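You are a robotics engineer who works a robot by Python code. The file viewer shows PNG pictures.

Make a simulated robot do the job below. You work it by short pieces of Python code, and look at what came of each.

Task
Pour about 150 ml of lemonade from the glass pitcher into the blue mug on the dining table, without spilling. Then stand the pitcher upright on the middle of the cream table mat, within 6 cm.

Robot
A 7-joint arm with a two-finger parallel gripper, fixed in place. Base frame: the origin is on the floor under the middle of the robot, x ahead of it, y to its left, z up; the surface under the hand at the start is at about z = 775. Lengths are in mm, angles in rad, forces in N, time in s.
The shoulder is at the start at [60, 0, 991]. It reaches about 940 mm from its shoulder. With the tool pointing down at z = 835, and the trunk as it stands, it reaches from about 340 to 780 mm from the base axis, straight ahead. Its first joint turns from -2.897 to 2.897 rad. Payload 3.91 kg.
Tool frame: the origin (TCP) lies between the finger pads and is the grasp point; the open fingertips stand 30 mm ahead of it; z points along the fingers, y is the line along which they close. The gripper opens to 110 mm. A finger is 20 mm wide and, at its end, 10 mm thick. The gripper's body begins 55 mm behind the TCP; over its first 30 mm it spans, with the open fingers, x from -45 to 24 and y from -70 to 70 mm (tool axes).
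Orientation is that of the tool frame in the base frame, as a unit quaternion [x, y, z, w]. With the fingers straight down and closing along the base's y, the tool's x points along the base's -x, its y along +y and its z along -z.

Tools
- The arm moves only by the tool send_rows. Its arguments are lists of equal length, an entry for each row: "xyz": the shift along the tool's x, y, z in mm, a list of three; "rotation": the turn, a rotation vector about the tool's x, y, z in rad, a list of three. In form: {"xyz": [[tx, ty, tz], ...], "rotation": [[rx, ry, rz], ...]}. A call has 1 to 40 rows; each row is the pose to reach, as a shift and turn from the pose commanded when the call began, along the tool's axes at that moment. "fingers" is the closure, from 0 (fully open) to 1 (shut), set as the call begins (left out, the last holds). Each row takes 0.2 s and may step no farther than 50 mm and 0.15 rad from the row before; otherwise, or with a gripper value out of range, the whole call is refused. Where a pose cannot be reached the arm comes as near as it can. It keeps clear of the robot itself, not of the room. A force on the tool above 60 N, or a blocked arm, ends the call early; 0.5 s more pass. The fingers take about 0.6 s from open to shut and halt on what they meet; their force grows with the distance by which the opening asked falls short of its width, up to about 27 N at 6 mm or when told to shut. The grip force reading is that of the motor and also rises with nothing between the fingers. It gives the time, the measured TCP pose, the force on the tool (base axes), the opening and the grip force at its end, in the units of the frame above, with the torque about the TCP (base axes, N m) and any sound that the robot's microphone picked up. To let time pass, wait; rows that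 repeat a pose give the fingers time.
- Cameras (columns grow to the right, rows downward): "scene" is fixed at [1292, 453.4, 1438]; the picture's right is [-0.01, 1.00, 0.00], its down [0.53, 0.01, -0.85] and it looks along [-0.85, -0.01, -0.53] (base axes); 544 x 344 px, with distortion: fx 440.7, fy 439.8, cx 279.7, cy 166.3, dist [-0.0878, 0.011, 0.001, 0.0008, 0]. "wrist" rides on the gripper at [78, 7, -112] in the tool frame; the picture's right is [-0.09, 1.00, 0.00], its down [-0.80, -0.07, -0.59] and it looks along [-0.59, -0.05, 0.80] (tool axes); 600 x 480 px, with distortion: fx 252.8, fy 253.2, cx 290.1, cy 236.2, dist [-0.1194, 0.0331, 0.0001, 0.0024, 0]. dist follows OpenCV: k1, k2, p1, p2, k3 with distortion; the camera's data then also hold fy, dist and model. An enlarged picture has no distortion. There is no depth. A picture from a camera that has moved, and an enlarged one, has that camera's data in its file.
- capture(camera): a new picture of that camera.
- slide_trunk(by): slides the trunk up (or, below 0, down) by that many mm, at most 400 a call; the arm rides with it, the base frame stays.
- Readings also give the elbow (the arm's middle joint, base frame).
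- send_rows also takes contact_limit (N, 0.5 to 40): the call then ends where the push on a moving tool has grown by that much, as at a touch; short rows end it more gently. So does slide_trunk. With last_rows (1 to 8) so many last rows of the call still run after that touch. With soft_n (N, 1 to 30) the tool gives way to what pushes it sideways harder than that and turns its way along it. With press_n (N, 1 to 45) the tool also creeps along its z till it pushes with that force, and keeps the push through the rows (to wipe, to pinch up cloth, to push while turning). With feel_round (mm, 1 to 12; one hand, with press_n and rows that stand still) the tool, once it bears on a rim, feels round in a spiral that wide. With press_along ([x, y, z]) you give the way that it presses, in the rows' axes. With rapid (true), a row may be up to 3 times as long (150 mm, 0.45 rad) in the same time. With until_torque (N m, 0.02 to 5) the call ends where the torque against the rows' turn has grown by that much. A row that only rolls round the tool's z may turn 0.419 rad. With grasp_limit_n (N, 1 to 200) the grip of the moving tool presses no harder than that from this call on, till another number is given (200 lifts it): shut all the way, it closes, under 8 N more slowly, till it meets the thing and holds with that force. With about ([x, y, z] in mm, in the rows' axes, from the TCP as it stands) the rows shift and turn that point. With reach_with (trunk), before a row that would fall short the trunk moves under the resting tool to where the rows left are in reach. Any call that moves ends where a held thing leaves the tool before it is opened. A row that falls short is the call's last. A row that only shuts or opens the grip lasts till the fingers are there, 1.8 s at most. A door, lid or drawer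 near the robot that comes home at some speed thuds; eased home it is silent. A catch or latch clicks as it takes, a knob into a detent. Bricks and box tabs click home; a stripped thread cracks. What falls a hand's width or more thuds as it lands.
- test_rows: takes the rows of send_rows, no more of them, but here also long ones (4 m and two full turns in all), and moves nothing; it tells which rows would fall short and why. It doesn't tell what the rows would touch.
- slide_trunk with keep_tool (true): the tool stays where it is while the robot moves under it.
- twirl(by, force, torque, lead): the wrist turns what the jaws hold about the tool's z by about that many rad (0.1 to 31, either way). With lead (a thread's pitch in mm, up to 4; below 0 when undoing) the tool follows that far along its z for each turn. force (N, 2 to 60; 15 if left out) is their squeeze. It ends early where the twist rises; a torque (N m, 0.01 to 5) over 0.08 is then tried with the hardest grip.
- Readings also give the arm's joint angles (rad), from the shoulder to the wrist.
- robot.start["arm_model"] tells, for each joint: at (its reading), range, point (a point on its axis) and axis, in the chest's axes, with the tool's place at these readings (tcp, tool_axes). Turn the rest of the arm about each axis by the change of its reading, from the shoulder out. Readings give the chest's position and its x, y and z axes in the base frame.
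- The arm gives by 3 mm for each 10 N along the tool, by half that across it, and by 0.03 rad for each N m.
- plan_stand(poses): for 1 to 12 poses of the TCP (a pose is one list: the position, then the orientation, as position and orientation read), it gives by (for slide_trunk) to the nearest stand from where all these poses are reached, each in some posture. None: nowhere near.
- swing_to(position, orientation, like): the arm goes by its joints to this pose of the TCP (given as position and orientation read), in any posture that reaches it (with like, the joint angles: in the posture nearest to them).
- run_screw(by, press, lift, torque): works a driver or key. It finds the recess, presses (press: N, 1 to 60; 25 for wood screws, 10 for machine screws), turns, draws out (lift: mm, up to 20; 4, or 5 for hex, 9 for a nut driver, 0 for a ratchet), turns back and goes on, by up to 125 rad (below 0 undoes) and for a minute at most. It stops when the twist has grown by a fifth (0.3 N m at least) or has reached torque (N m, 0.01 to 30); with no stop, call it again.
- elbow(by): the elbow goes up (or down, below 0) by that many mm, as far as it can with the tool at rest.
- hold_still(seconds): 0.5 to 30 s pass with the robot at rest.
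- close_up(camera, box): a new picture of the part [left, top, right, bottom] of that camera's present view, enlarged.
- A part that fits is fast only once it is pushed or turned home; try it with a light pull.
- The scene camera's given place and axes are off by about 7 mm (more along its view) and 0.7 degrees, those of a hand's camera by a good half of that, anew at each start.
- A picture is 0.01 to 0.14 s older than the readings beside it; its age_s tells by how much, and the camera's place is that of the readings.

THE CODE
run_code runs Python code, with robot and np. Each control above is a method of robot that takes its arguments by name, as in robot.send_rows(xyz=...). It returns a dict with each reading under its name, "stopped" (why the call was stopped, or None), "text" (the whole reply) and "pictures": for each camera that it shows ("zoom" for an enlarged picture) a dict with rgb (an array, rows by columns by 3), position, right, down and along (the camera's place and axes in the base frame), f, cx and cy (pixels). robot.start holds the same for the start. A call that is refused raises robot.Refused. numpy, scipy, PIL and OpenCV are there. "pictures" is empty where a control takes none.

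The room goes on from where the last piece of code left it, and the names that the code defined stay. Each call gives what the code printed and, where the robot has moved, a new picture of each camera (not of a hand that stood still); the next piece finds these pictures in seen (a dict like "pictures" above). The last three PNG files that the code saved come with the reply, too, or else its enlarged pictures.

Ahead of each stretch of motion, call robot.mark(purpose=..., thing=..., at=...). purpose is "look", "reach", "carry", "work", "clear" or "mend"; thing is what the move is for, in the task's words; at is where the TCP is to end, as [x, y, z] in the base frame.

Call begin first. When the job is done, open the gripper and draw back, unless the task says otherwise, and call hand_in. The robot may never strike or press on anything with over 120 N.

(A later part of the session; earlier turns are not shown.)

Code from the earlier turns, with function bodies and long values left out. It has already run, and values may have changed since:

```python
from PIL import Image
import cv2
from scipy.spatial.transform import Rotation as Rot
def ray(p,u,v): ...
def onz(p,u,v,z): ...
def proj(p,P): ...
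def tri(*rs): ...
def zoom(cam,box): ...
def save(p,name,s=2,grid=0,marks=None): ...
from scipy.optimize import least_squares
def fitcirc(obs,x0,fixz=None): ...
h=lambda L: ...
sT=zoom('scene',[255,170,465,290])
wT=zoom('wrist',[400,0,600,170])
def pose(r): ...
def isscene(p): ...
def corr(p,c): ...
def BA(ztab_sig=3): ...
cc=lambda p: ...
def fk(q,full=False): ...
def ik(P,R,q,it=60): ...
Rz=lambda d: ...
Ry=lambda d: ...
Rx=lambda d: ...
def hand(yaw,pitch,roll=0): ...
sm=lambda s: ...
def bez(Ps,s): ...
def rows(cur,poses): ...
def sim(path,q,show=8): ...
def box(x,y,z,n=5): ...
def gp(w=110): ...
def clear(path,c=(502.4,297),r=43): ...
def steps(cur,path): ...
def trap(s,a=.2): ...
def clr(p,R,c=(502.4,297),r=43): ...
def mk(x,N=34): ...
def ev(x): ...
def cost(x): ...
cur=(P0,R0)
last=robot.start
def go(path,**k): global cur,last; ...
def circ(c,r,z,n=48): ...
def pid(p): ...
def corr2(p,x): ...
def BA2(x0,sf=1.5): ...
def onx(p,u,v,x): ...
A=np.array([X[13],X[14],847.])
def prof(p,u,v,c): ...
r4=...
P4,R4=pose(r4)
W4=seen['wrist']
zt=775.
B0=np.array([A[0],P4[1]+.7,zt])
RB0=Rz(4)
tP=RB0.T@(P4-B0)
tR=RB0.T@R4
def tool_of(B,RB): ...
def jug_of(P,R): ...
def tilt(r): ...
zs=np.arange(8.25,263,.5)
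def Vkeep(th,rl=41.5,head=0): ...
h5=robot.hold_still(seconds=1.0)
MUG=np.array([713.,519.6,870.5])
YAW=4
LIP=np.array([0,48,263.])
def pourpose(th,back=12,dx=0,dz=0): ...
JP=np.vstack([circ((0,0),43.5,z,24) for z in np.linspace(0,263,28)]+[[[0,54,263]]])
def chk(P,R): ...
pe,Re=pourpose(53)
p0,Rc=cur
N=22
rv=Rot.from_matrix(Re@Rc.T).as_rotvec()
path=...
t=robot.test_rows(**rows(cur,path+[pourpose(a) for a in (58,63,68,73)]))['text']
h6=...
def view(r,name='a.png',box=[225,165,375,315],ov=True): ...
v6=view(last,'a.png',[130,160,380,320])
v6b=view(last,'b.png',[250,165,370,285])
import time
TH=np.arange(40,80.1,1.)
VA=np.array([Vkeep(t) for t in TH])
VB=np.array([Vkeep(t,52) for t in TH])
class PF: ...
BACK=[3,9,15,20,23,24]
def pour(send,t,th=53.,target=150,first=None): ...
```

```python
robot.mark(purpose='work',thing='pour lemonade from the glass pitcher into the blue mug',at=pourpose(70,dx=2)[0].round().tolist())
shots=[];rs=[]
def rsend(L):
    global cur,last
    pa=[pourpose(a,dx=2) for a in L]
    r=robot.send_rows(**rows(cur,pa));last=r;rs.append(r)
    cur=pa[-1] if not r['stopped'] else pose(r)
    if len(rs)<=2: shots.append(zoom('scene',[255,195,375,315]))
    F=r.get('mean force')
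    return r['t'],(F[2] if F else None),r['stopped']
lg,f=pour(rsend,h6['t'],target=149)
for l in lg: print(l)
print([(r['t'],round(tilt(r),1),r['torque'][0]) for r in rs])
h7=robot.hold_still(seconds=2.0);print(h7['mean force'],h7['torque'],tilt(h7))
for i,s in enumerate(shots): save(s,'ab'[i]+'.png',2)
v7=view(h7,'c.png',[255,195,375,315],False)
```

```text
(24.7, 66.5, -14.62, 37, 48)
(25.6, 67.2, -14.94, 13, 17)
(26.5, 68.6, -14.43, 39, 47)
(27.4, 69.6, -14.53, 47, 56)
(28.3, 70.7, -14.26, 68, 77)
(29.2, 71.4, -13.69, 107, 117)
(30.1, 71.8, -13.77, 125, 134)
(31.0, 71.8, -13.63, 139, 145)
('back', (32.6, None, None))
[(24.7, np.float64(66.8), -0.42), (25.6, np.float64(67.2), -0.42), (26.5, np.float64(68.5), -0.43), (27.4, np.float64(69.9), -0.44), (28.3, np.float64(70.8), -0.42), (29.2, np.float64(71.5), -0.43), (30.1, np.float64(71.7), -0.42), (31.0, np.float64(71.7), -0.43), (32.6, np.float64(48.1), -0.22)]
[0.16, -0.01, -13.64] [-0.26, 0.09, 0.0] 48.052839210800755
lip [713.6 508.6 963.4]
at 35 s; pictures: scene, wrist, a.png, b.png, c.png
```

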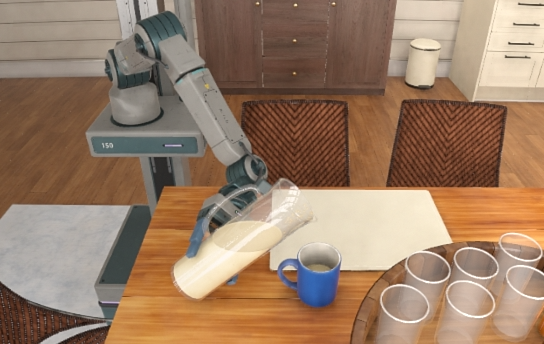

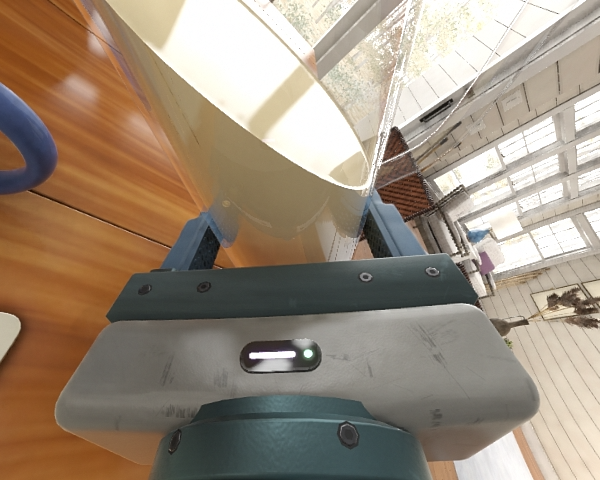

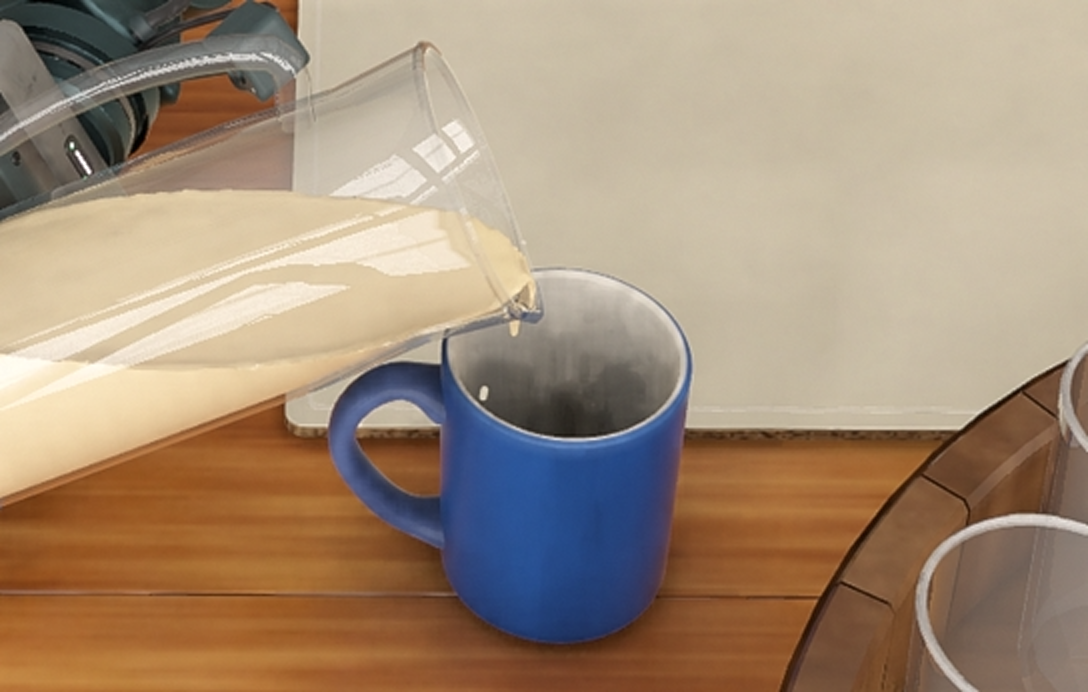

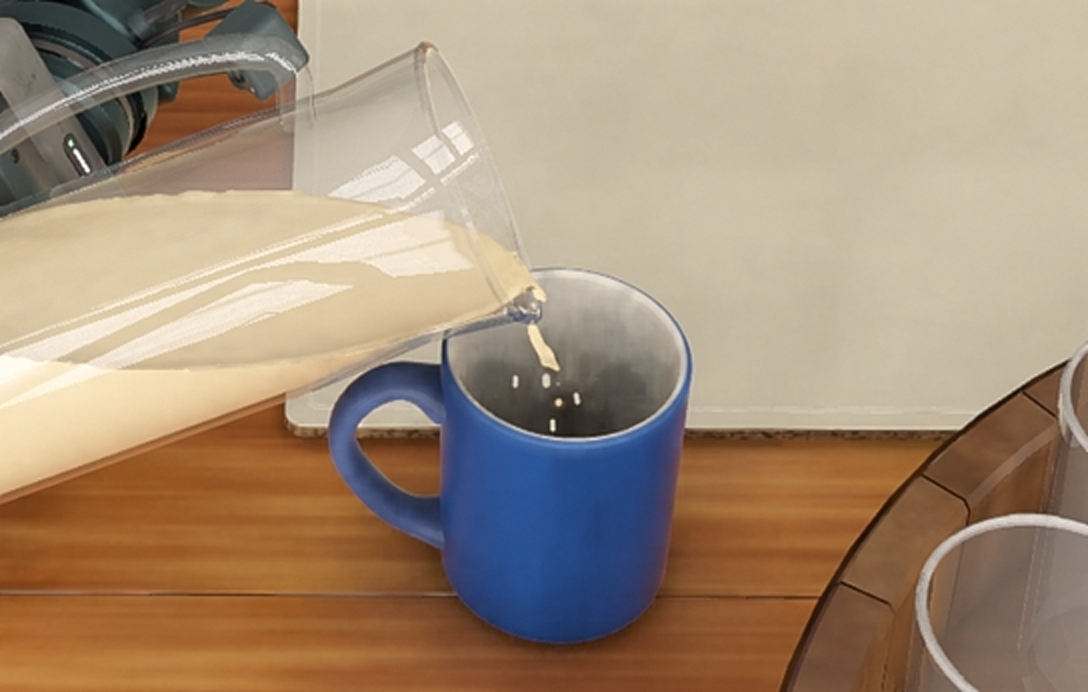

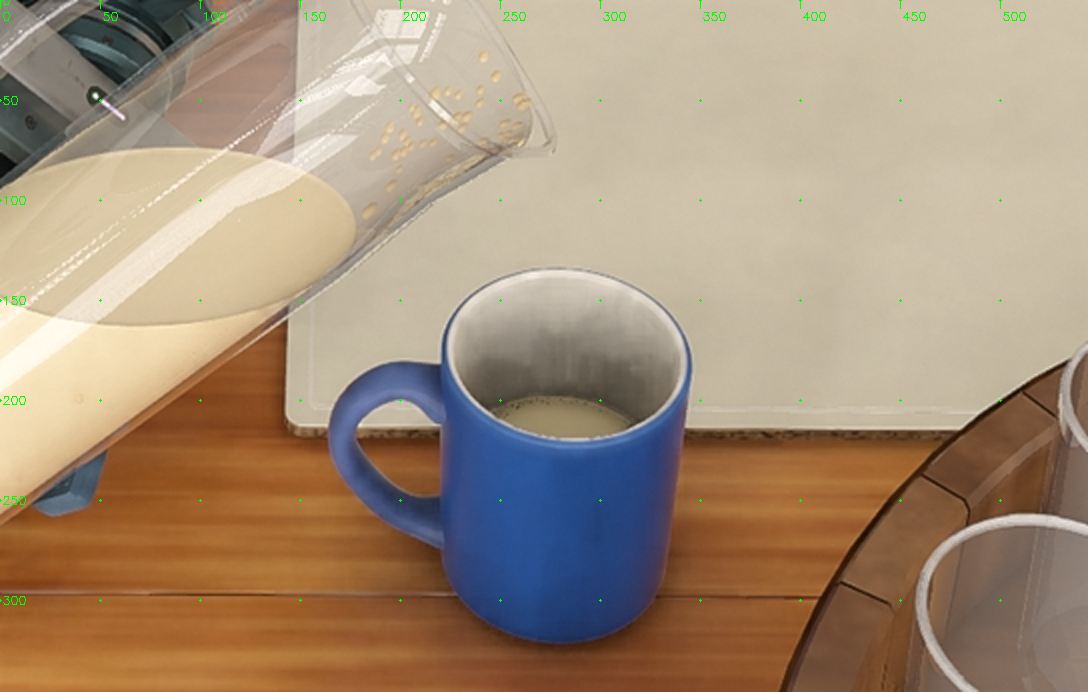

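```python
v7b=view(h7,'a.png',[130,160,380,320],False)
v7c=zoom('scene',[200,205,295,265]);save(v7c,'b.png',2,50)
v7m=zoom('scene',[275,232,365,290]);save(v7m,'c.png',2,50)
k=cc(v7);inner=h([(453,355),(470,310),(510,282),(560,274),(620,287),(665,320),(681,365),(665,405),(620,432),(565,437),(510,422),(470,392)])
ci=fitcirc([(k,inner)],[713,519,36],fixz=869.5);print(ci)
for z in (810,815,820,825):
    print(z,[round(np.linalg.norm(onz(k,a/2,b/2,z)[:2]-ci[0][:2]),1) for a,b in [(492,407),(520,397),(555,394),(600,402),(638,424)]])
```

```text
lip [713.6 508.6 963.4]
(array([714.1, 519.9,  36.1]), array([ 0.2, -0.3,  0.3,  0.3, -0.1, -0.3, -0.2,  0.3,  0.4, -0. , -0.3, -0.1]))
810 [np.float64(40.2), np.float64(40.8), np.float64(41.0), np.float64(40.9), np.float64(39.6)]
815 [np.float64(36.3), np.float64(36.2), np.float64(36.0), np.float64(36.2), np.float64(35.9)]
820 [np.float64(32.7), np.float64(31.7), np.float64(31.1), np.float64(31.5), np.float64(32.4)]
825 [np.float64(29.4), np.float64(27.4), np.float64(26.1), np.float64(26.9), np.float64(29.4)]
at 35 s; pictures: a.png, b.png, c.png
```

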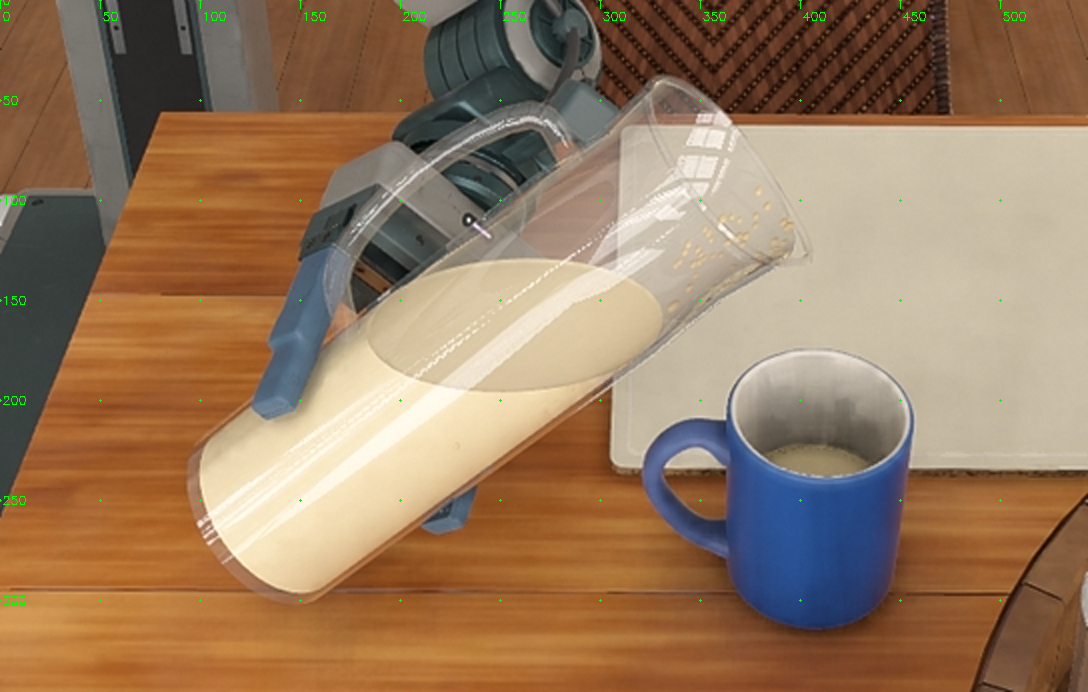

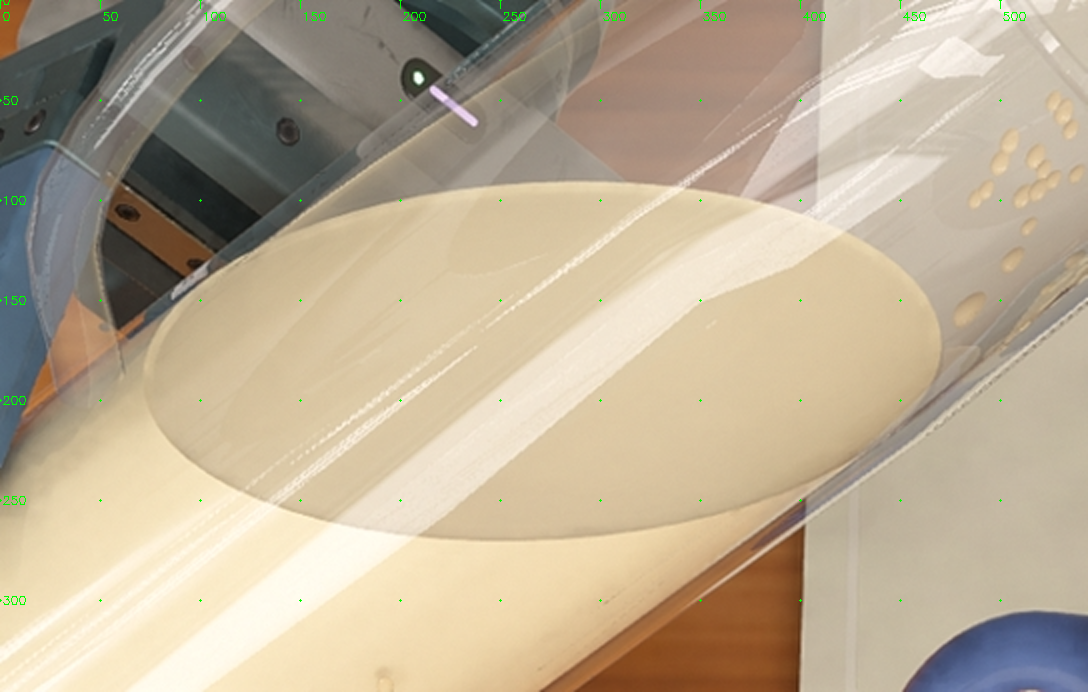

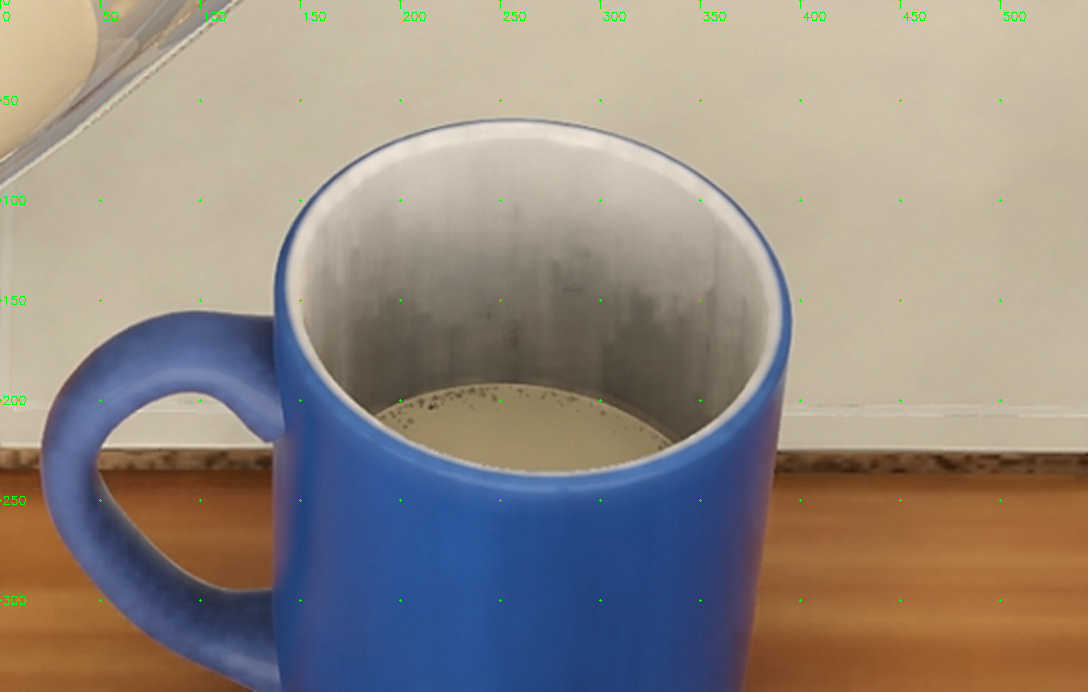

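```python
def level(p,pts,r):
    B,RB=jug_of(*pose(r));k=cc(p)
    def res(x):
        Bx=B+[x[2],0,0];z=(Bx+RB[:,2]*x[0])[2]
        Q=(np.array([onz(k,u,v,z) for u,v in pts])-Bx)@RB
        return np.hypot(Q[:,0],Q[:,1])-x[1]
    s=least_squares(res,[160,40,0]);return s.x.round(2),np.std(s.fun).round(2)
a=level(v6b,h([(28,400),(50,355),(130,313),(240,298),(320,302),(420,342),(449,385),(420,425),(350,463),(260,475),(160,470),(70,445)]),h6)
b=level(v7c,h([(144,378),(165,322),(220,268),(320,218),(440,190),(580,181),(740,199),(850,237),(920,295),(941,350),(915,412),(840,470),(700,521),(520,540),(430,536),(280,507),(190,455)]),h7)
b2=level(v7b,h([(367,338),(395,297),(450,270),(530,258),(600,266),(650,292),(663,320),(640,355),(590,381),(510,391),(410,380)]),h7)
print(a,b,b2,'start',954.2-775,'poured',np.pi*39.9**2*(a[0][0]-b[0][0])/1000,np.pi*39.9**2*(179.2-b[0][0])/1000)
print('mug',[round(np.pi*36.1**2*(815-775-t)/1000) for t in (4,6,8)])
```

```text
(array([172.17,  39.25,  -5.46]), np.float64(1.29)) (array([149.36,  40.24,  -3.33]), np.float64(0.34)) (array([150.53,  40.12,  -1.81]), np.float64(0.81)) start 179.20000000000005 poured 114.08300425527018 149.24317610597384
mug [147, 139, 131]
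at 35 s; pictures: none, as the robot has not moved
```

```python
W7=robot.capture(camera='wrist')['pictures']['wrist']
def crop(p,name,b,s=3):
    im=cv2.resize(p['rgb'][b[1]:b[3],b[0]:b[2]],None,fx=s,fy=s,interpolation=cv2.INTER_CUBIC);Image.fromarray(im).save(name)
crop(W4,'a.png',(80,0,440,260));crop(W7,'b.png',(80,0,440,260))
```

```text
at 35 s; pictures: a.png, b.png
```

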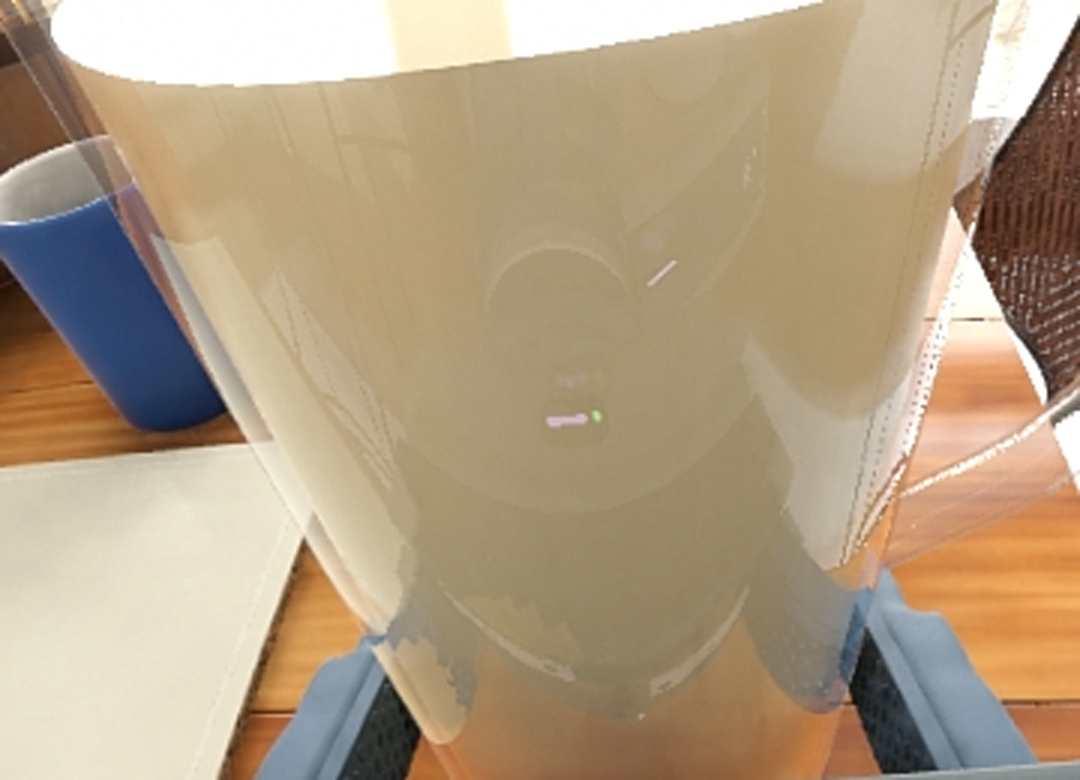

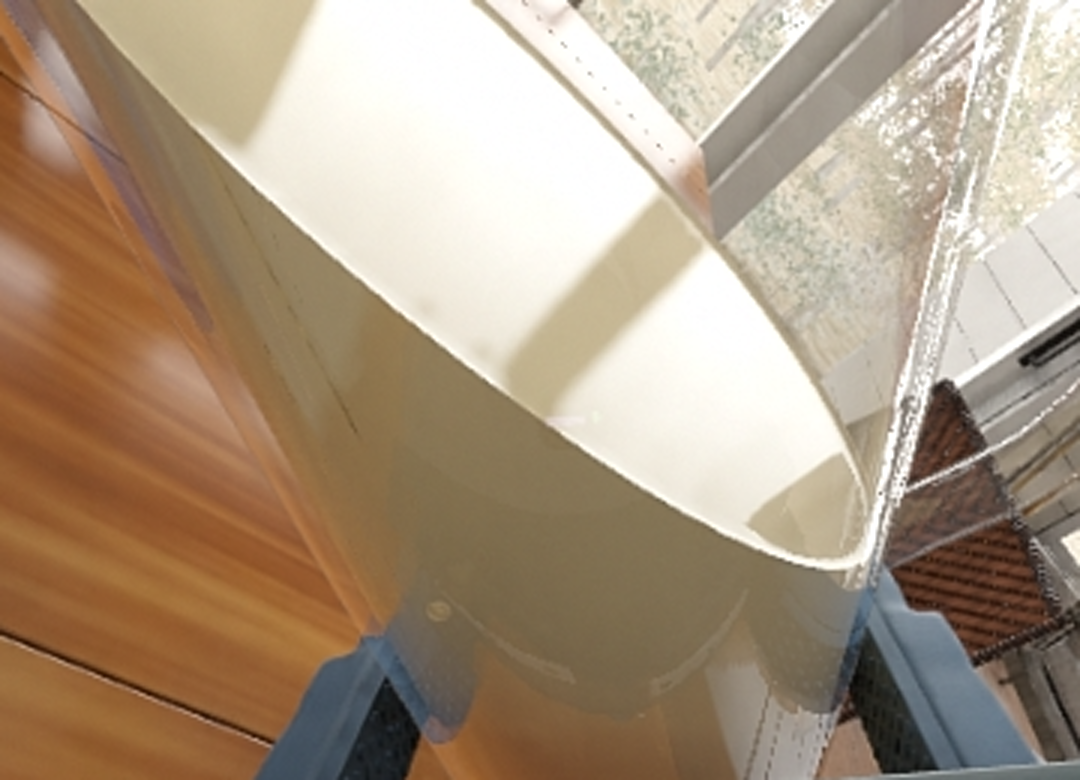

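```python
g3=lambda L:[((a+.5)/3-.5+80,(b+.5)/3-.5) for a,b in L]
e4=g3([(52,25),(75,62),(140,80),(240,86),(350,80),(450,68),(600,48),(720,27),(820,4)])
e7=g3([(85,8),(200,137),(300,229),(400,313),(500,391),(600,462),(700,523),(770,555),(830,569),(866,545),(868,495),(835,410),(770,305),(700,215),(600,112),(490,8)])
k4,k7=cc(W4),cc(W7)
def res(x,R_=39.9):
    out=[]
    for k,pts,r,hh in((k4,e4,r4,x[0]),(k7,e7,h7,x[1])):
        B,RB=jug_of(*pose(r));B=B+RB@[x[2],x[3],0];z=(B+RB[:,2]*hh)[2]
        Q=(np.array([onz(k,u,v,z) for u,v in pts])-B)@RB;out+=list(np.hypot(Q[:,0],Q[:,1])-R_)
    return out
s=least_squares(res,[179,150,0,0]);print(s.x.round(2),s.fun.round(1),np.pi*39.9**2*(s.x[0]-s.x[1])/1000)
def level2(p,pts,r):
    B,RB=jug_of(*pose(r));k=cc(p)
    def res(x):
        Bx=B+[x[1],0,0];z=(Bx+RB[:,2]*x[0])[2]
        Q=(np.array([onz(k,u,v,z) for u,v in pts])-Bx)@RB
        return np.hypot(Q[:,0],Q[:,1])-np.interp(Q[:,2],[8,185,205,233,263],[40,40,39.3,37.3,41.5])
    s=least_squares(res,[160,0]);return s.x.round(2),s.fun.round(1)
print(level2(v6,h([(401,320),(420,283),(470,255),(520,246),(580,243),(640,251),(690,275),(711,308),(695,338),(640,365),(560,374),(480,367),(425,348)]),h6))
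print(level2(v7b,h([(367,338),(395,297),(450,270),(530,258),(600,266),(650,292),(663,320),(640,355),(590,381),(510,391),(410,380)]),h7))
```

```text
[177.14 150.2    2.22  -1.26] [ 0.4  0.2 -0.1 -0.1 -0.  -0.2  0.1  0.2  0.2 -0.3  0.2  0.1  0.   0.   0.1  0.2  0.  -0.  -0.9 -1.  -0.2  1.3  2.  -0.7 -1.8] 134.73685727239746
(array([174.8 ,  -3.22]), array([-1.3, -1.1,  1.3,  0.5,  0.1, -0.7, -2.3, -1.1,  0.5,  1.4, -0.2, -1.1, -1.1]))
(array([150.9 ,  -1.55]), array([ 0.8, -1.2, -0.4,  0.8,  0.8,  0.2, -0. , -0.6,  0.3, -0.7,  1.6]))
at 35 s; pictures: none, as the robot has not moved
```

```python
g=np.random.default_rng(1);n=60000
m=PF(n);m.a[:]=0;m.V0=850-g.uniform(0,75,n);m.k=np.exp(g.uniform(np.log(2),np.log(300),n));m.n=g.uniform(1.3,2.6,n);m.F0=g.normal(-14.87,.07,n)
H=[(21,53),(22.5,53)]+[(22.5+.2*i,53+13.5*sm(i/8)) for i in range(1,9)];tp=22.5;ll=np.zeros(n);ps=[]
for i,r in enumerate(rs[:-1]):
    if i: H+=[(tp+.05,H[-1][1]),(tp+.25,tilt(r)-.35)]
    pp=m.p;m.p,pm=m.run(m.p,tp,r['t'],H,.6);tp=r['t'];ps.append(m.p)
    ll+=-.5*((m.F0+pm*m.rho*.00981-r['mean force'][2])/.17)**2
    if i==0: ll+=-.5*(m.p/2.5)**2
    if i==1: ll+=-.5*((m.p-pp-3)/3)**2
H+=[(tp+.05,H[-1][1])]+[(tp+.05+.2*(i+1),71.4-b) for i,b in enumerate(BACK)]
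m.p,_=m.run(m.p,tp,32.6,H);ll+=-.5*((m.p-132)/6)**2;m.lw=ll;w=m.w()
print([round(w@p) for p in ps],w@m.p,850-w@m.V0,1/np.sum(w*w))
for top in (72.0,72.3,72.6):
    for nh in (2,3,4,6):
        L=[47.8+(top-47.8)*sm(i/11) for i in range(1,12)]+[top]*nh+[top-b for b in BACK]
        H2=[(-1,47.5),(0,47.5)]+[(.2*(i+1),a-.25) for i,a in enumerate(L)]
        p,_=m.run(m.p,0,.2*len(L),H2);mu=w@p;print(top,nh,round(mu),round(np.sqrt(w@(p-mu)**2),1))
```

```text
[1, 3, 17, 46, 76, 103, 120, 130] 132.21347493831738 49.93920544455773 4593.456827513235
72.0 2 140 4.8
72.0 3 142 4.8
72.0 4 144 4.8
72.0 6 146 4.9
72.3 2 146 5.2
72.3 3 149 5.1
72.3 4 151 5.0
72.3 6 155 4.8
72.6 2 153 6.1
72.6 3 157 6.0
72.6 4 159 5.7
72.6 6 164 5.2
at 35 s; pictures: none, as the robot has not moved
```

```python
top=72.3
robot.mark(purpose='work',thing='pour lemonade from the glass pitcher into the blue mug',at=pourpose(top,5,2)[0].round().tolist())
path=[pourpose(47.8+(top-47.8)*sm(i/11),12-7*sm(i/8),2) for i in range(1,12)]+[pourpose(a,5,2) for a in [top]*4+[top-b for b in BACK]]
print(steps(cur,path),np.min([chk(*p) for p in path],0))
r8=go(path);h8=robot.hold_still(seconds=1.5);print(h8['mean force'],tilt(h8))
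W8=robot.capture(camera='wrist')['pictures']['wrist'];crop(W8,'a.png',(80,0,440,260))
v8m=zoom('scene',[275,232,365,290]);save(v8m,'c.png',2,50)
v8b=view(h8,'b.png',[130,160,380,320],False)
```

```text
(np.float64(11.767432313656855), 0.10471975511965984) [16 15 15]
t 39.3 stop None pos [716.2 341.8 870.2] err [-0.4  0.4 -2.1] [-0.26  0.02  0.05] F [-0.2, 0.0, -14.1] T [-0.23, 0.14, 0.01] w 85.0 26.8 q [-0.574, 1.031, 0.194, 1.408, -2.019, 1.068, -1.618]
[0.05, 0.1, -13.44] 48.5612932583108
lip [714.8 515.5 959.5]
at 41 s; pictures: scene, wrist, a.png, c.png, b.png
```

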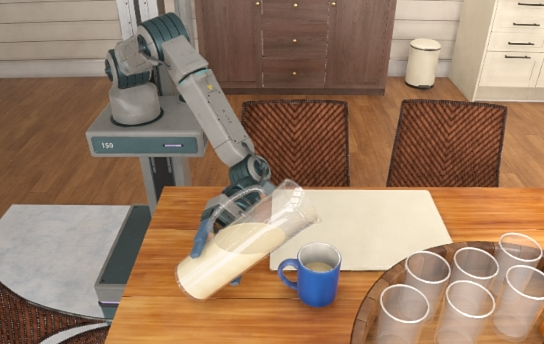

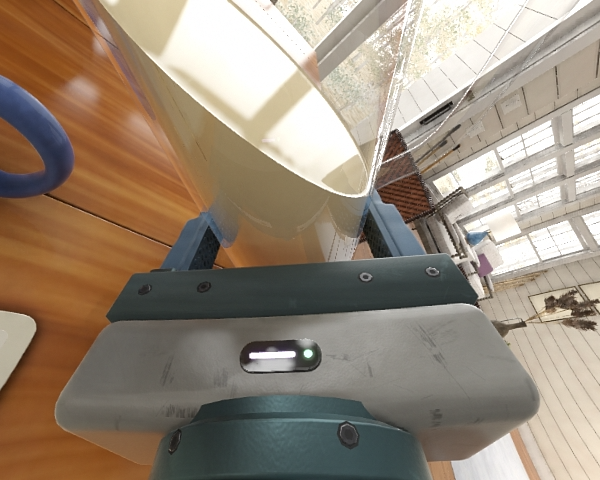

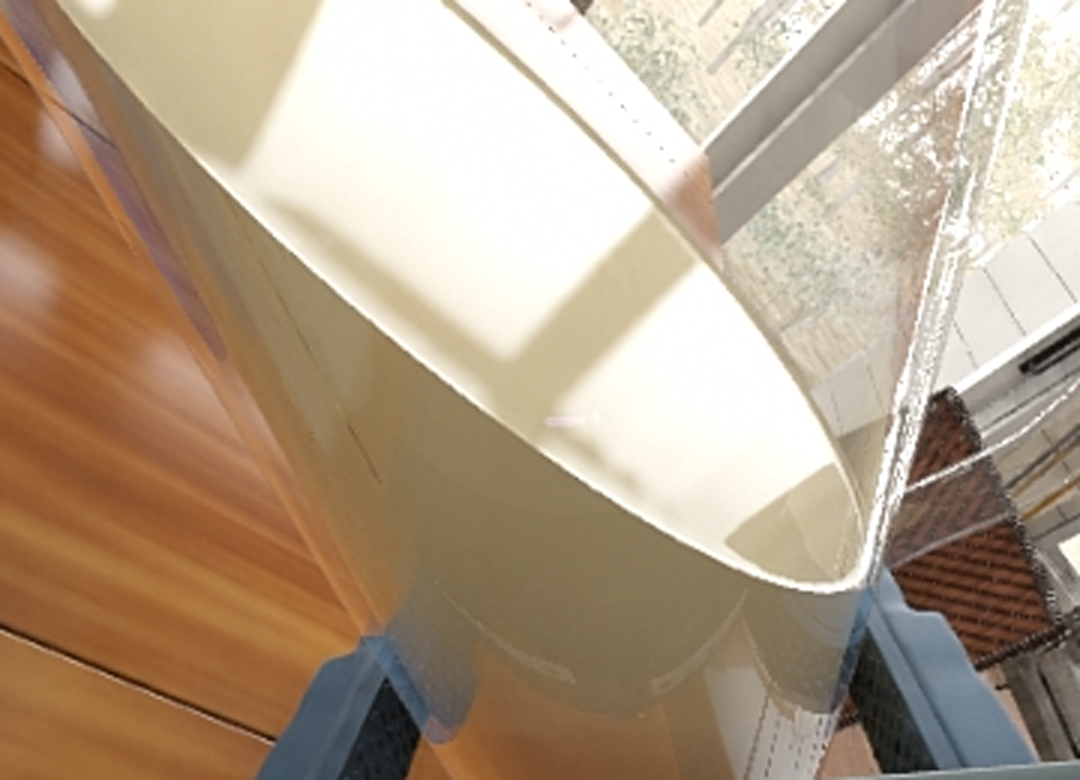

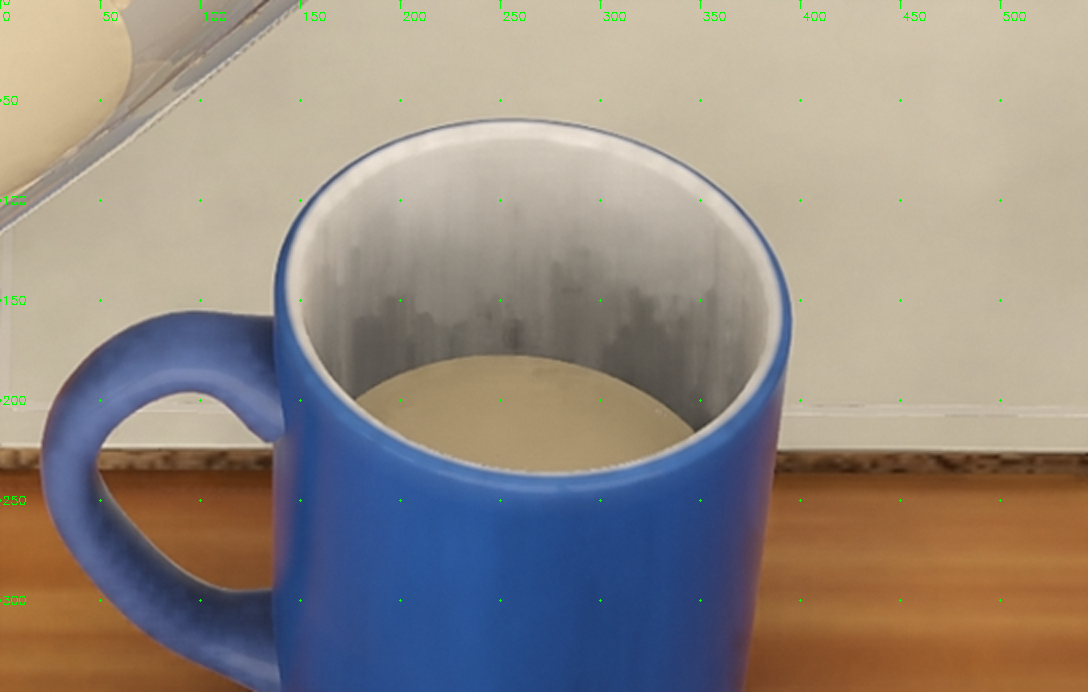

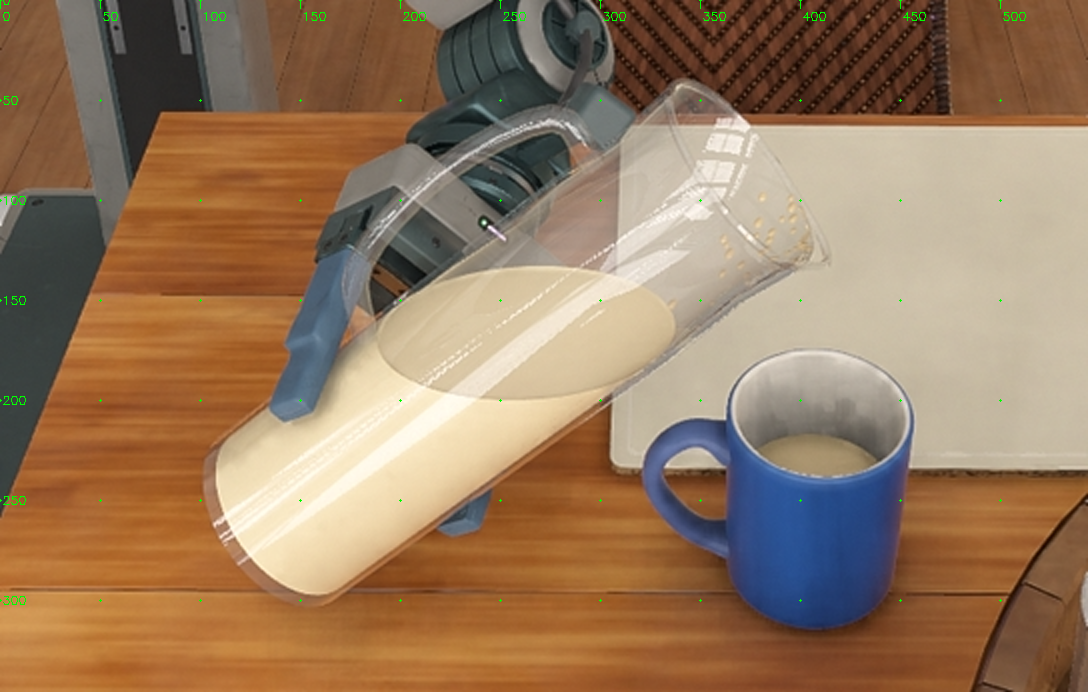

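```python
e8=g3([(68,10),(200,166),(300,257),(400,341),(500,418),(600,490),(700,550),(770,581),(825,593),(862,565),(862,510),(830,425),(770,330),(700,240),(600,138),(460,8)])
k8=cc(W8)
def res(x,R_=39.9):
    out=[]
    for k,pts,r,hh in((k4,e4,r4,x[0]),(k7,e7,h7,x[1]),(k8,e8,h8,x[4])):
        B,RB=jug_of(*pose(r));B=B+RB@[x[2],x[3],0];z=(B+RB[:,2]*hh)[2]
        Q=(np.array([onz(k,u,v,z) for u,v in pts])-B)@RB;out+=list(np.hypot(Q[:,0],Q[:,1])-R_)
    return out
s=least_squares(res,[179,150,0,0,146]);print(s.x.round(2),np.pi*39.9**2*(s.x[0]-s.x[[1,4]])/1000)
for p,v in((v7m,383),(v8m,355)): print([(z,round(np.linalg.norm(onz(cc(p),252,v/2,z)[:2]-ci[0][:2]),1)) for z in (814,816,818,820,822)])
cs=np.array([onz(cc(sT),52.5,71.5,778),onz(cc(sT),438,73,778),onz(cc(wT),547,402,778),onz(cc(wT),72.5,443,778)]);MAT=cs.mean(0);print(cs.round(),MAT)
YM=50;pm_,Rm=tool_of(np.r_[MAT[:2],779.5],Rz(YM));pe=pm_+[0,0,9];p0=cur[0];N=28
path=[]
for i in range(1,N+1):
    u=sm(i/N);RB=Rz(4+(YM-4)*sm((i-3)/(N-5)))@Rx(-48.3*(1-sm(i/14)))
    path.append((bez([p0,[640,335,905],[510,540,915],pe],u),RB@tR))
print([chk(*p) for p in path],steps(cur,path))
q=sim(path,np.array(h8['joint angles']),4)
print(robot.test_rows(**rows(cur,path+[(pm_,Rm),(pm_-110*Rm[:,2],Rm)]))['text'])
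```

```text
[177.3  150.78   1.63  -1.   147.03] [132.63383369 151.37046713]
[(814, np.float64(36.2)), (816, np.float64(34.2)), (818, np.float64(32.3)), (820, np.float64(30.3)), (822, np.float64(28.3))]
[(814, np.float64(42.6)), (816, np.float64(40.6)), (818, np.float64(38.6)), (820, np.float64(36.6)), (822, np.float64(34.6))]
[[388. 437. 778.]
 [388. 820. 778.]
 [652. 818. 778.]
 [653. 438. 778.]] [520.13461459 628.27579465 778.        ]
[(16, 51, 40), (16, 56, 44), (16, 61, 48), (18, 68, 52), (19, 74, 54), (22, 78, 49), (26, 72, 42), (30, 64, 36), (34, 58, 40), (39, 55, 44), (43, 57, 42), (47, 55, 44), (49, 52, 52), (50, 52, 65), (50, 56, 78), (49, 63, 92), (47, 72, 102), (44, 78, 110), (41, 82, 121), (38, 88, 132), (34, 95, 143), (30, 102, 153), (25, 108, 161), (22, 113, 168), (18, 117, 173), (16, 119, 176), (14, 121, 178), (14, 121, 178)] (np.float64(23.622421353536737), 0.09555465371276836)
3 [703. 342. 878.] [-0.54  0.97  0.24  1.48 -2.04  1.03 -1.46] 0.0 el [ 342.  180. 1176.] wr [510. 376. 937.]
7 [666. 360. 889.] [-0.47  0.86  0.34  1.67 -2.21  0.93 -1.06] 0.0 el [ 333.  151. 1212.] wr [474. 353. 961.]
11 [613. 412. 898.] [-0.41  0.81  0.47  1.8  -2.45  0.85 -0.74] 0.0 el [ 327.  133. 1230.] wr [432. 352. 974.]
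15 [560. 488. 898.] [-0.46  0.83  0.54  1.79 -2.56  0.8  -0.71] 0.0 el [ 323.  151. 1223.] wr [398. 389. 974.]
19 [526. 560. 887.] [-0.53  0.91  0.57  1.69 -2.67  0.71 -0.74] 0.0 el [ 327.  178. 1199.] wr [384. 433. 963.]
23 [514. 606. 871.] [-0.56  1.    0.59  1.57 -2.76  0.63 -0.76] 0.0 el [ 333.  197. 1172.] wr [389. 462. 947.]
27 [513. 620. 862.] [-0.58  1.03  0.59  1.52 -2.76  0.61 -0.77] 0.0 el [ 334.  206. 1160.] wr [391. 475. 939.]
every row is in reach
at 41 s; pictures: scene, wrist
```

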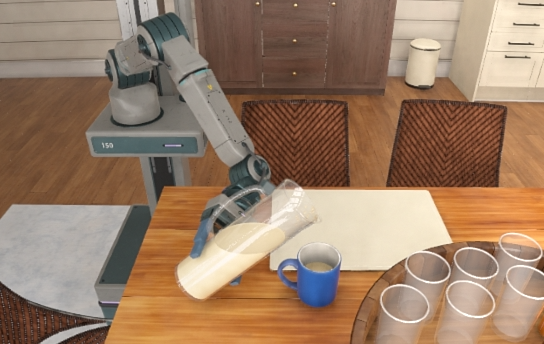

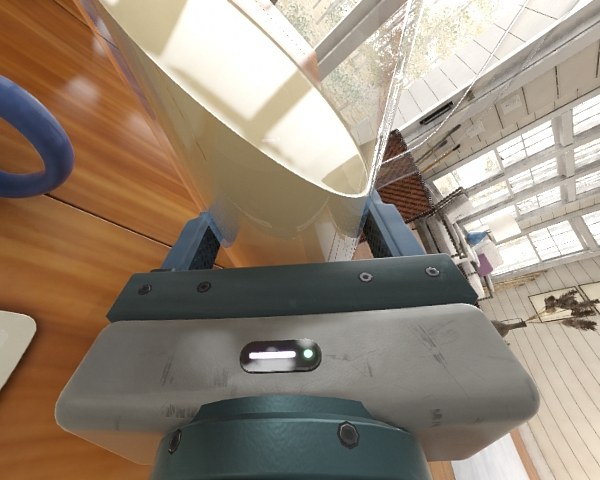

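```python
YM=46;pm_,Rm=tool_of(np.r_[MAT[:2],779.5],Rz(YM));pe=pm_+[0,0,9]
path=[]
for i in range(1,N+1):
    u=sm(i/N);RB=Rz(4+(YM-4)*sm((i-3)/(N-5)))@Rx(-48.3*(1-sm(i/14)))
    path.append((bez([p0,[640,335,905],[510,540,915],pe],u),RB@tR))
t=robot.test_rows(**rows(cur,path+[(pm_,Rm),(pm_-110*Rm[:,2],Rm)]))['text'];print(t,np.min([chk(*p) for p in path],0))
if t.startswith('every'):
    robot.mark(purpose='carry',thing='glass pitcher to the middle of the cream table mat',at=pm_.round().tolist())
    r9=go(path)
    if not r9['stopped']:
        r10=go([(pe-[0,0,2*i],Rm) for i in range(1,9)],contact_limit=7);print(r10['text'],tilt(r10),jug_of(*pose(r10))[0])
v9=view(last,'a.png',[270,100,450,250])
```

```text
every row is in reach [14 51 36]
t 46.6 stop None pos [511.  619.9 860.4] err [-1.6 -0.6 -2.1] [-0.04  0.06 -0.03] F [0.6, -0.4, -13.1] T [-0.08, 0.11, 0.01] w 85.0 26.8 q [-0.616, 1.04, 0.581, 1.52, -2.667, 0.681, -0.805]
t 48.2 stop stopped in row 6: the force on the tool changed by as much as was asked; the commanded pose now lies on the row's line, as far along as the tool got pos [511.5 621.6 854.6] err [-1.1  1.1  8.1] [ 0.14 -0.21 -0.09] F [0.2, 0.3, -9.8] T [-0.02, 0.05, 0.01] w 85.0 27.2 q [-0.618, 1.052, 0.579, 1.515, -2.677, 0.689, -0.798]
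t: 48.2
position: [511.5, 621.6, 854.6]
orientation: [0.762, 0.322, 0.517, -0.218]
wrist_force: [0.2, 0.3, -9.8]
torque: [-0.02, 0.05, 0.01]
grip_width: 85.0
grip_force: 27.2
joint angles: [-0.618, 1.052, 0.579, 1.515, -2.677, 0.689, -0.798]
elbow: [330.2, 215.8, 1152.4]
joints allow a turn about the tool's z of: [4.887, -2.967]
trunk travel left (down, up): [-436.0, 174.0]
chest position: [1.0, 1.0, 996.4]
chest axes: [[1.0, 0.0, -0.0006], [0.0, 1.0, -0.001], [0.0006, 0.001, 1.0]]
stopped in row 6: the force on the tool changed by as much as was asked; the commanded pose now lies on the row's line, as far along as the tool got 0.25125023877935543 [519.34682636 629.52494999 780.64729063]
lip [ 483.9  662.3 1043.6]
at 48 s; pictures: scene, wrist, a.png
```

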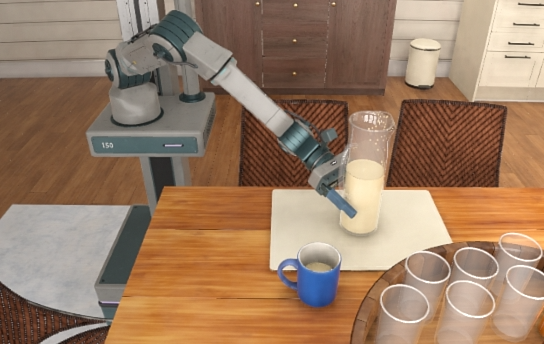

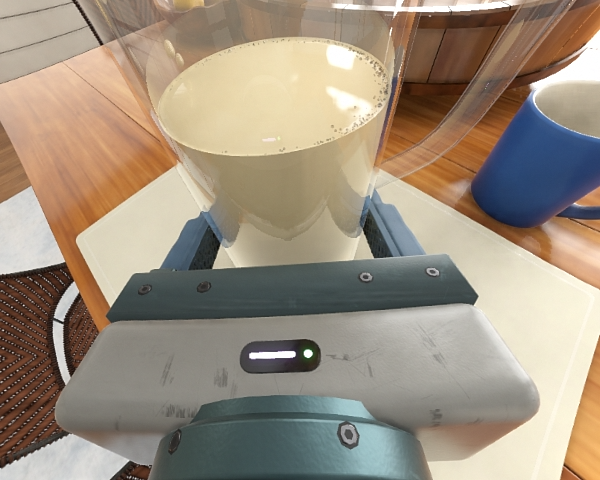

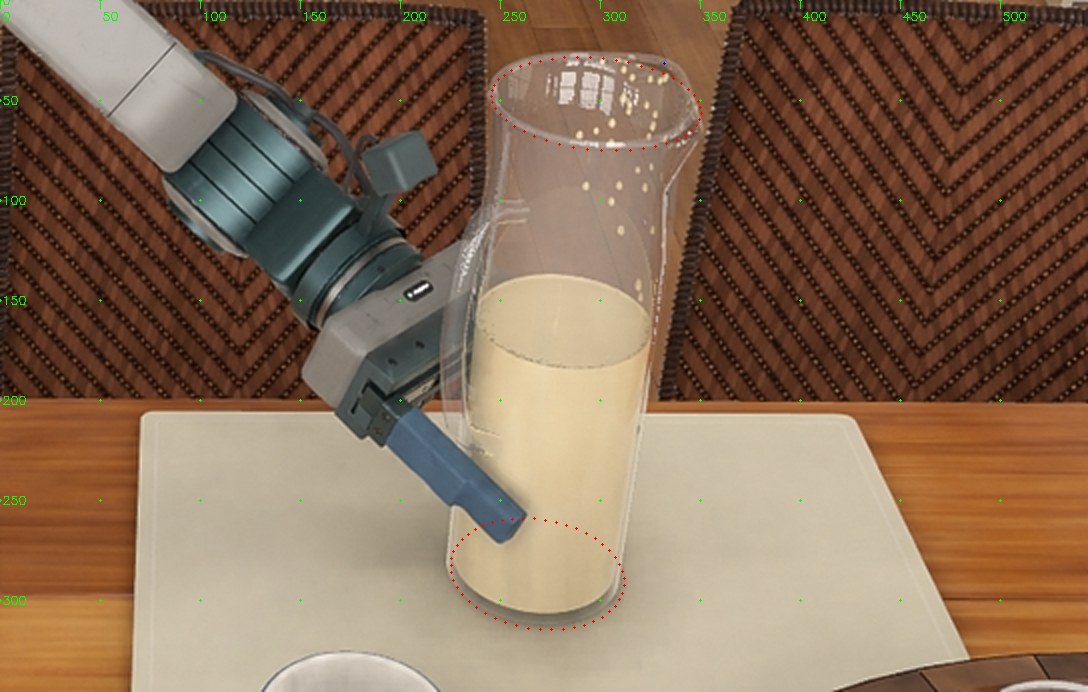

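```python
r11=go([(cur[0]-[0,0,1.8],cur[1])])
end=cur[0]-115*cur[1][:,2]+[0,0,25]
robot.mark(purpose='clear',thing='glass pitcher',at=end.round().tolist())
r12=go([cur],fingers=0.0)
p0,Rc=cur;N=9
path=[(bez([p0,p0-60*Rc[:,2]-[0,0,3],p0-105*Rc[:,2],end],sm(i/N)),Rc) for i in range(1,N+1)]
if r12['grip_width']>105: r13=go(path)
f1=zoom('scene',[260,100,470,280]);save(cc(f1),'a.png',2,0,[(circ(MAT,43,780),(255,0,0))])
f2=zoom('scene',[150,215,400,343]);save(f2,'b.png',2)
f3=zoom('scene',[260,225,360,320]);save(f3,'c.png',2)
```

```text
t 48.7 stop None pos [511.4 621.3 854.6] err [-0.1 -0.3  1.8] [ 0.12 -0.05  0.03] F [0.6, 2.4, -5.2] T [-0.07, 0.08, 0.02] w 85.0 27.0 q [-0.618, 1.054, 0.579, 1.515, -2.681, 0.689, -0.796]
t 50.9 stop None pos [509.9 621.4 854.4] err [-1.6 -0.2  1.6] [0. 0. 0.] F [-0.3, -0.4, -0.1] T [-0.03, 0.02, 0.03] w 110.1 0.0 q [-0.62, 1.058, 0.578, 1.513, -2.681, 0.689, -0.796]
t 53.1 stop None pos [437.3 543.2 921.5] err [ 0.3 -1.8  1.2] [0.03 0.01 0.15] F [-0.9, -0.4, -0.1] T [0.03, 0.0, 0.01] w 110.1 0.0 q [-0.525, 0.761, 0.653, 1.944, -2.644, 0.817, -0.695]
at 53 s; pictures: scene, wrist, a.png, b.png, c.png
```

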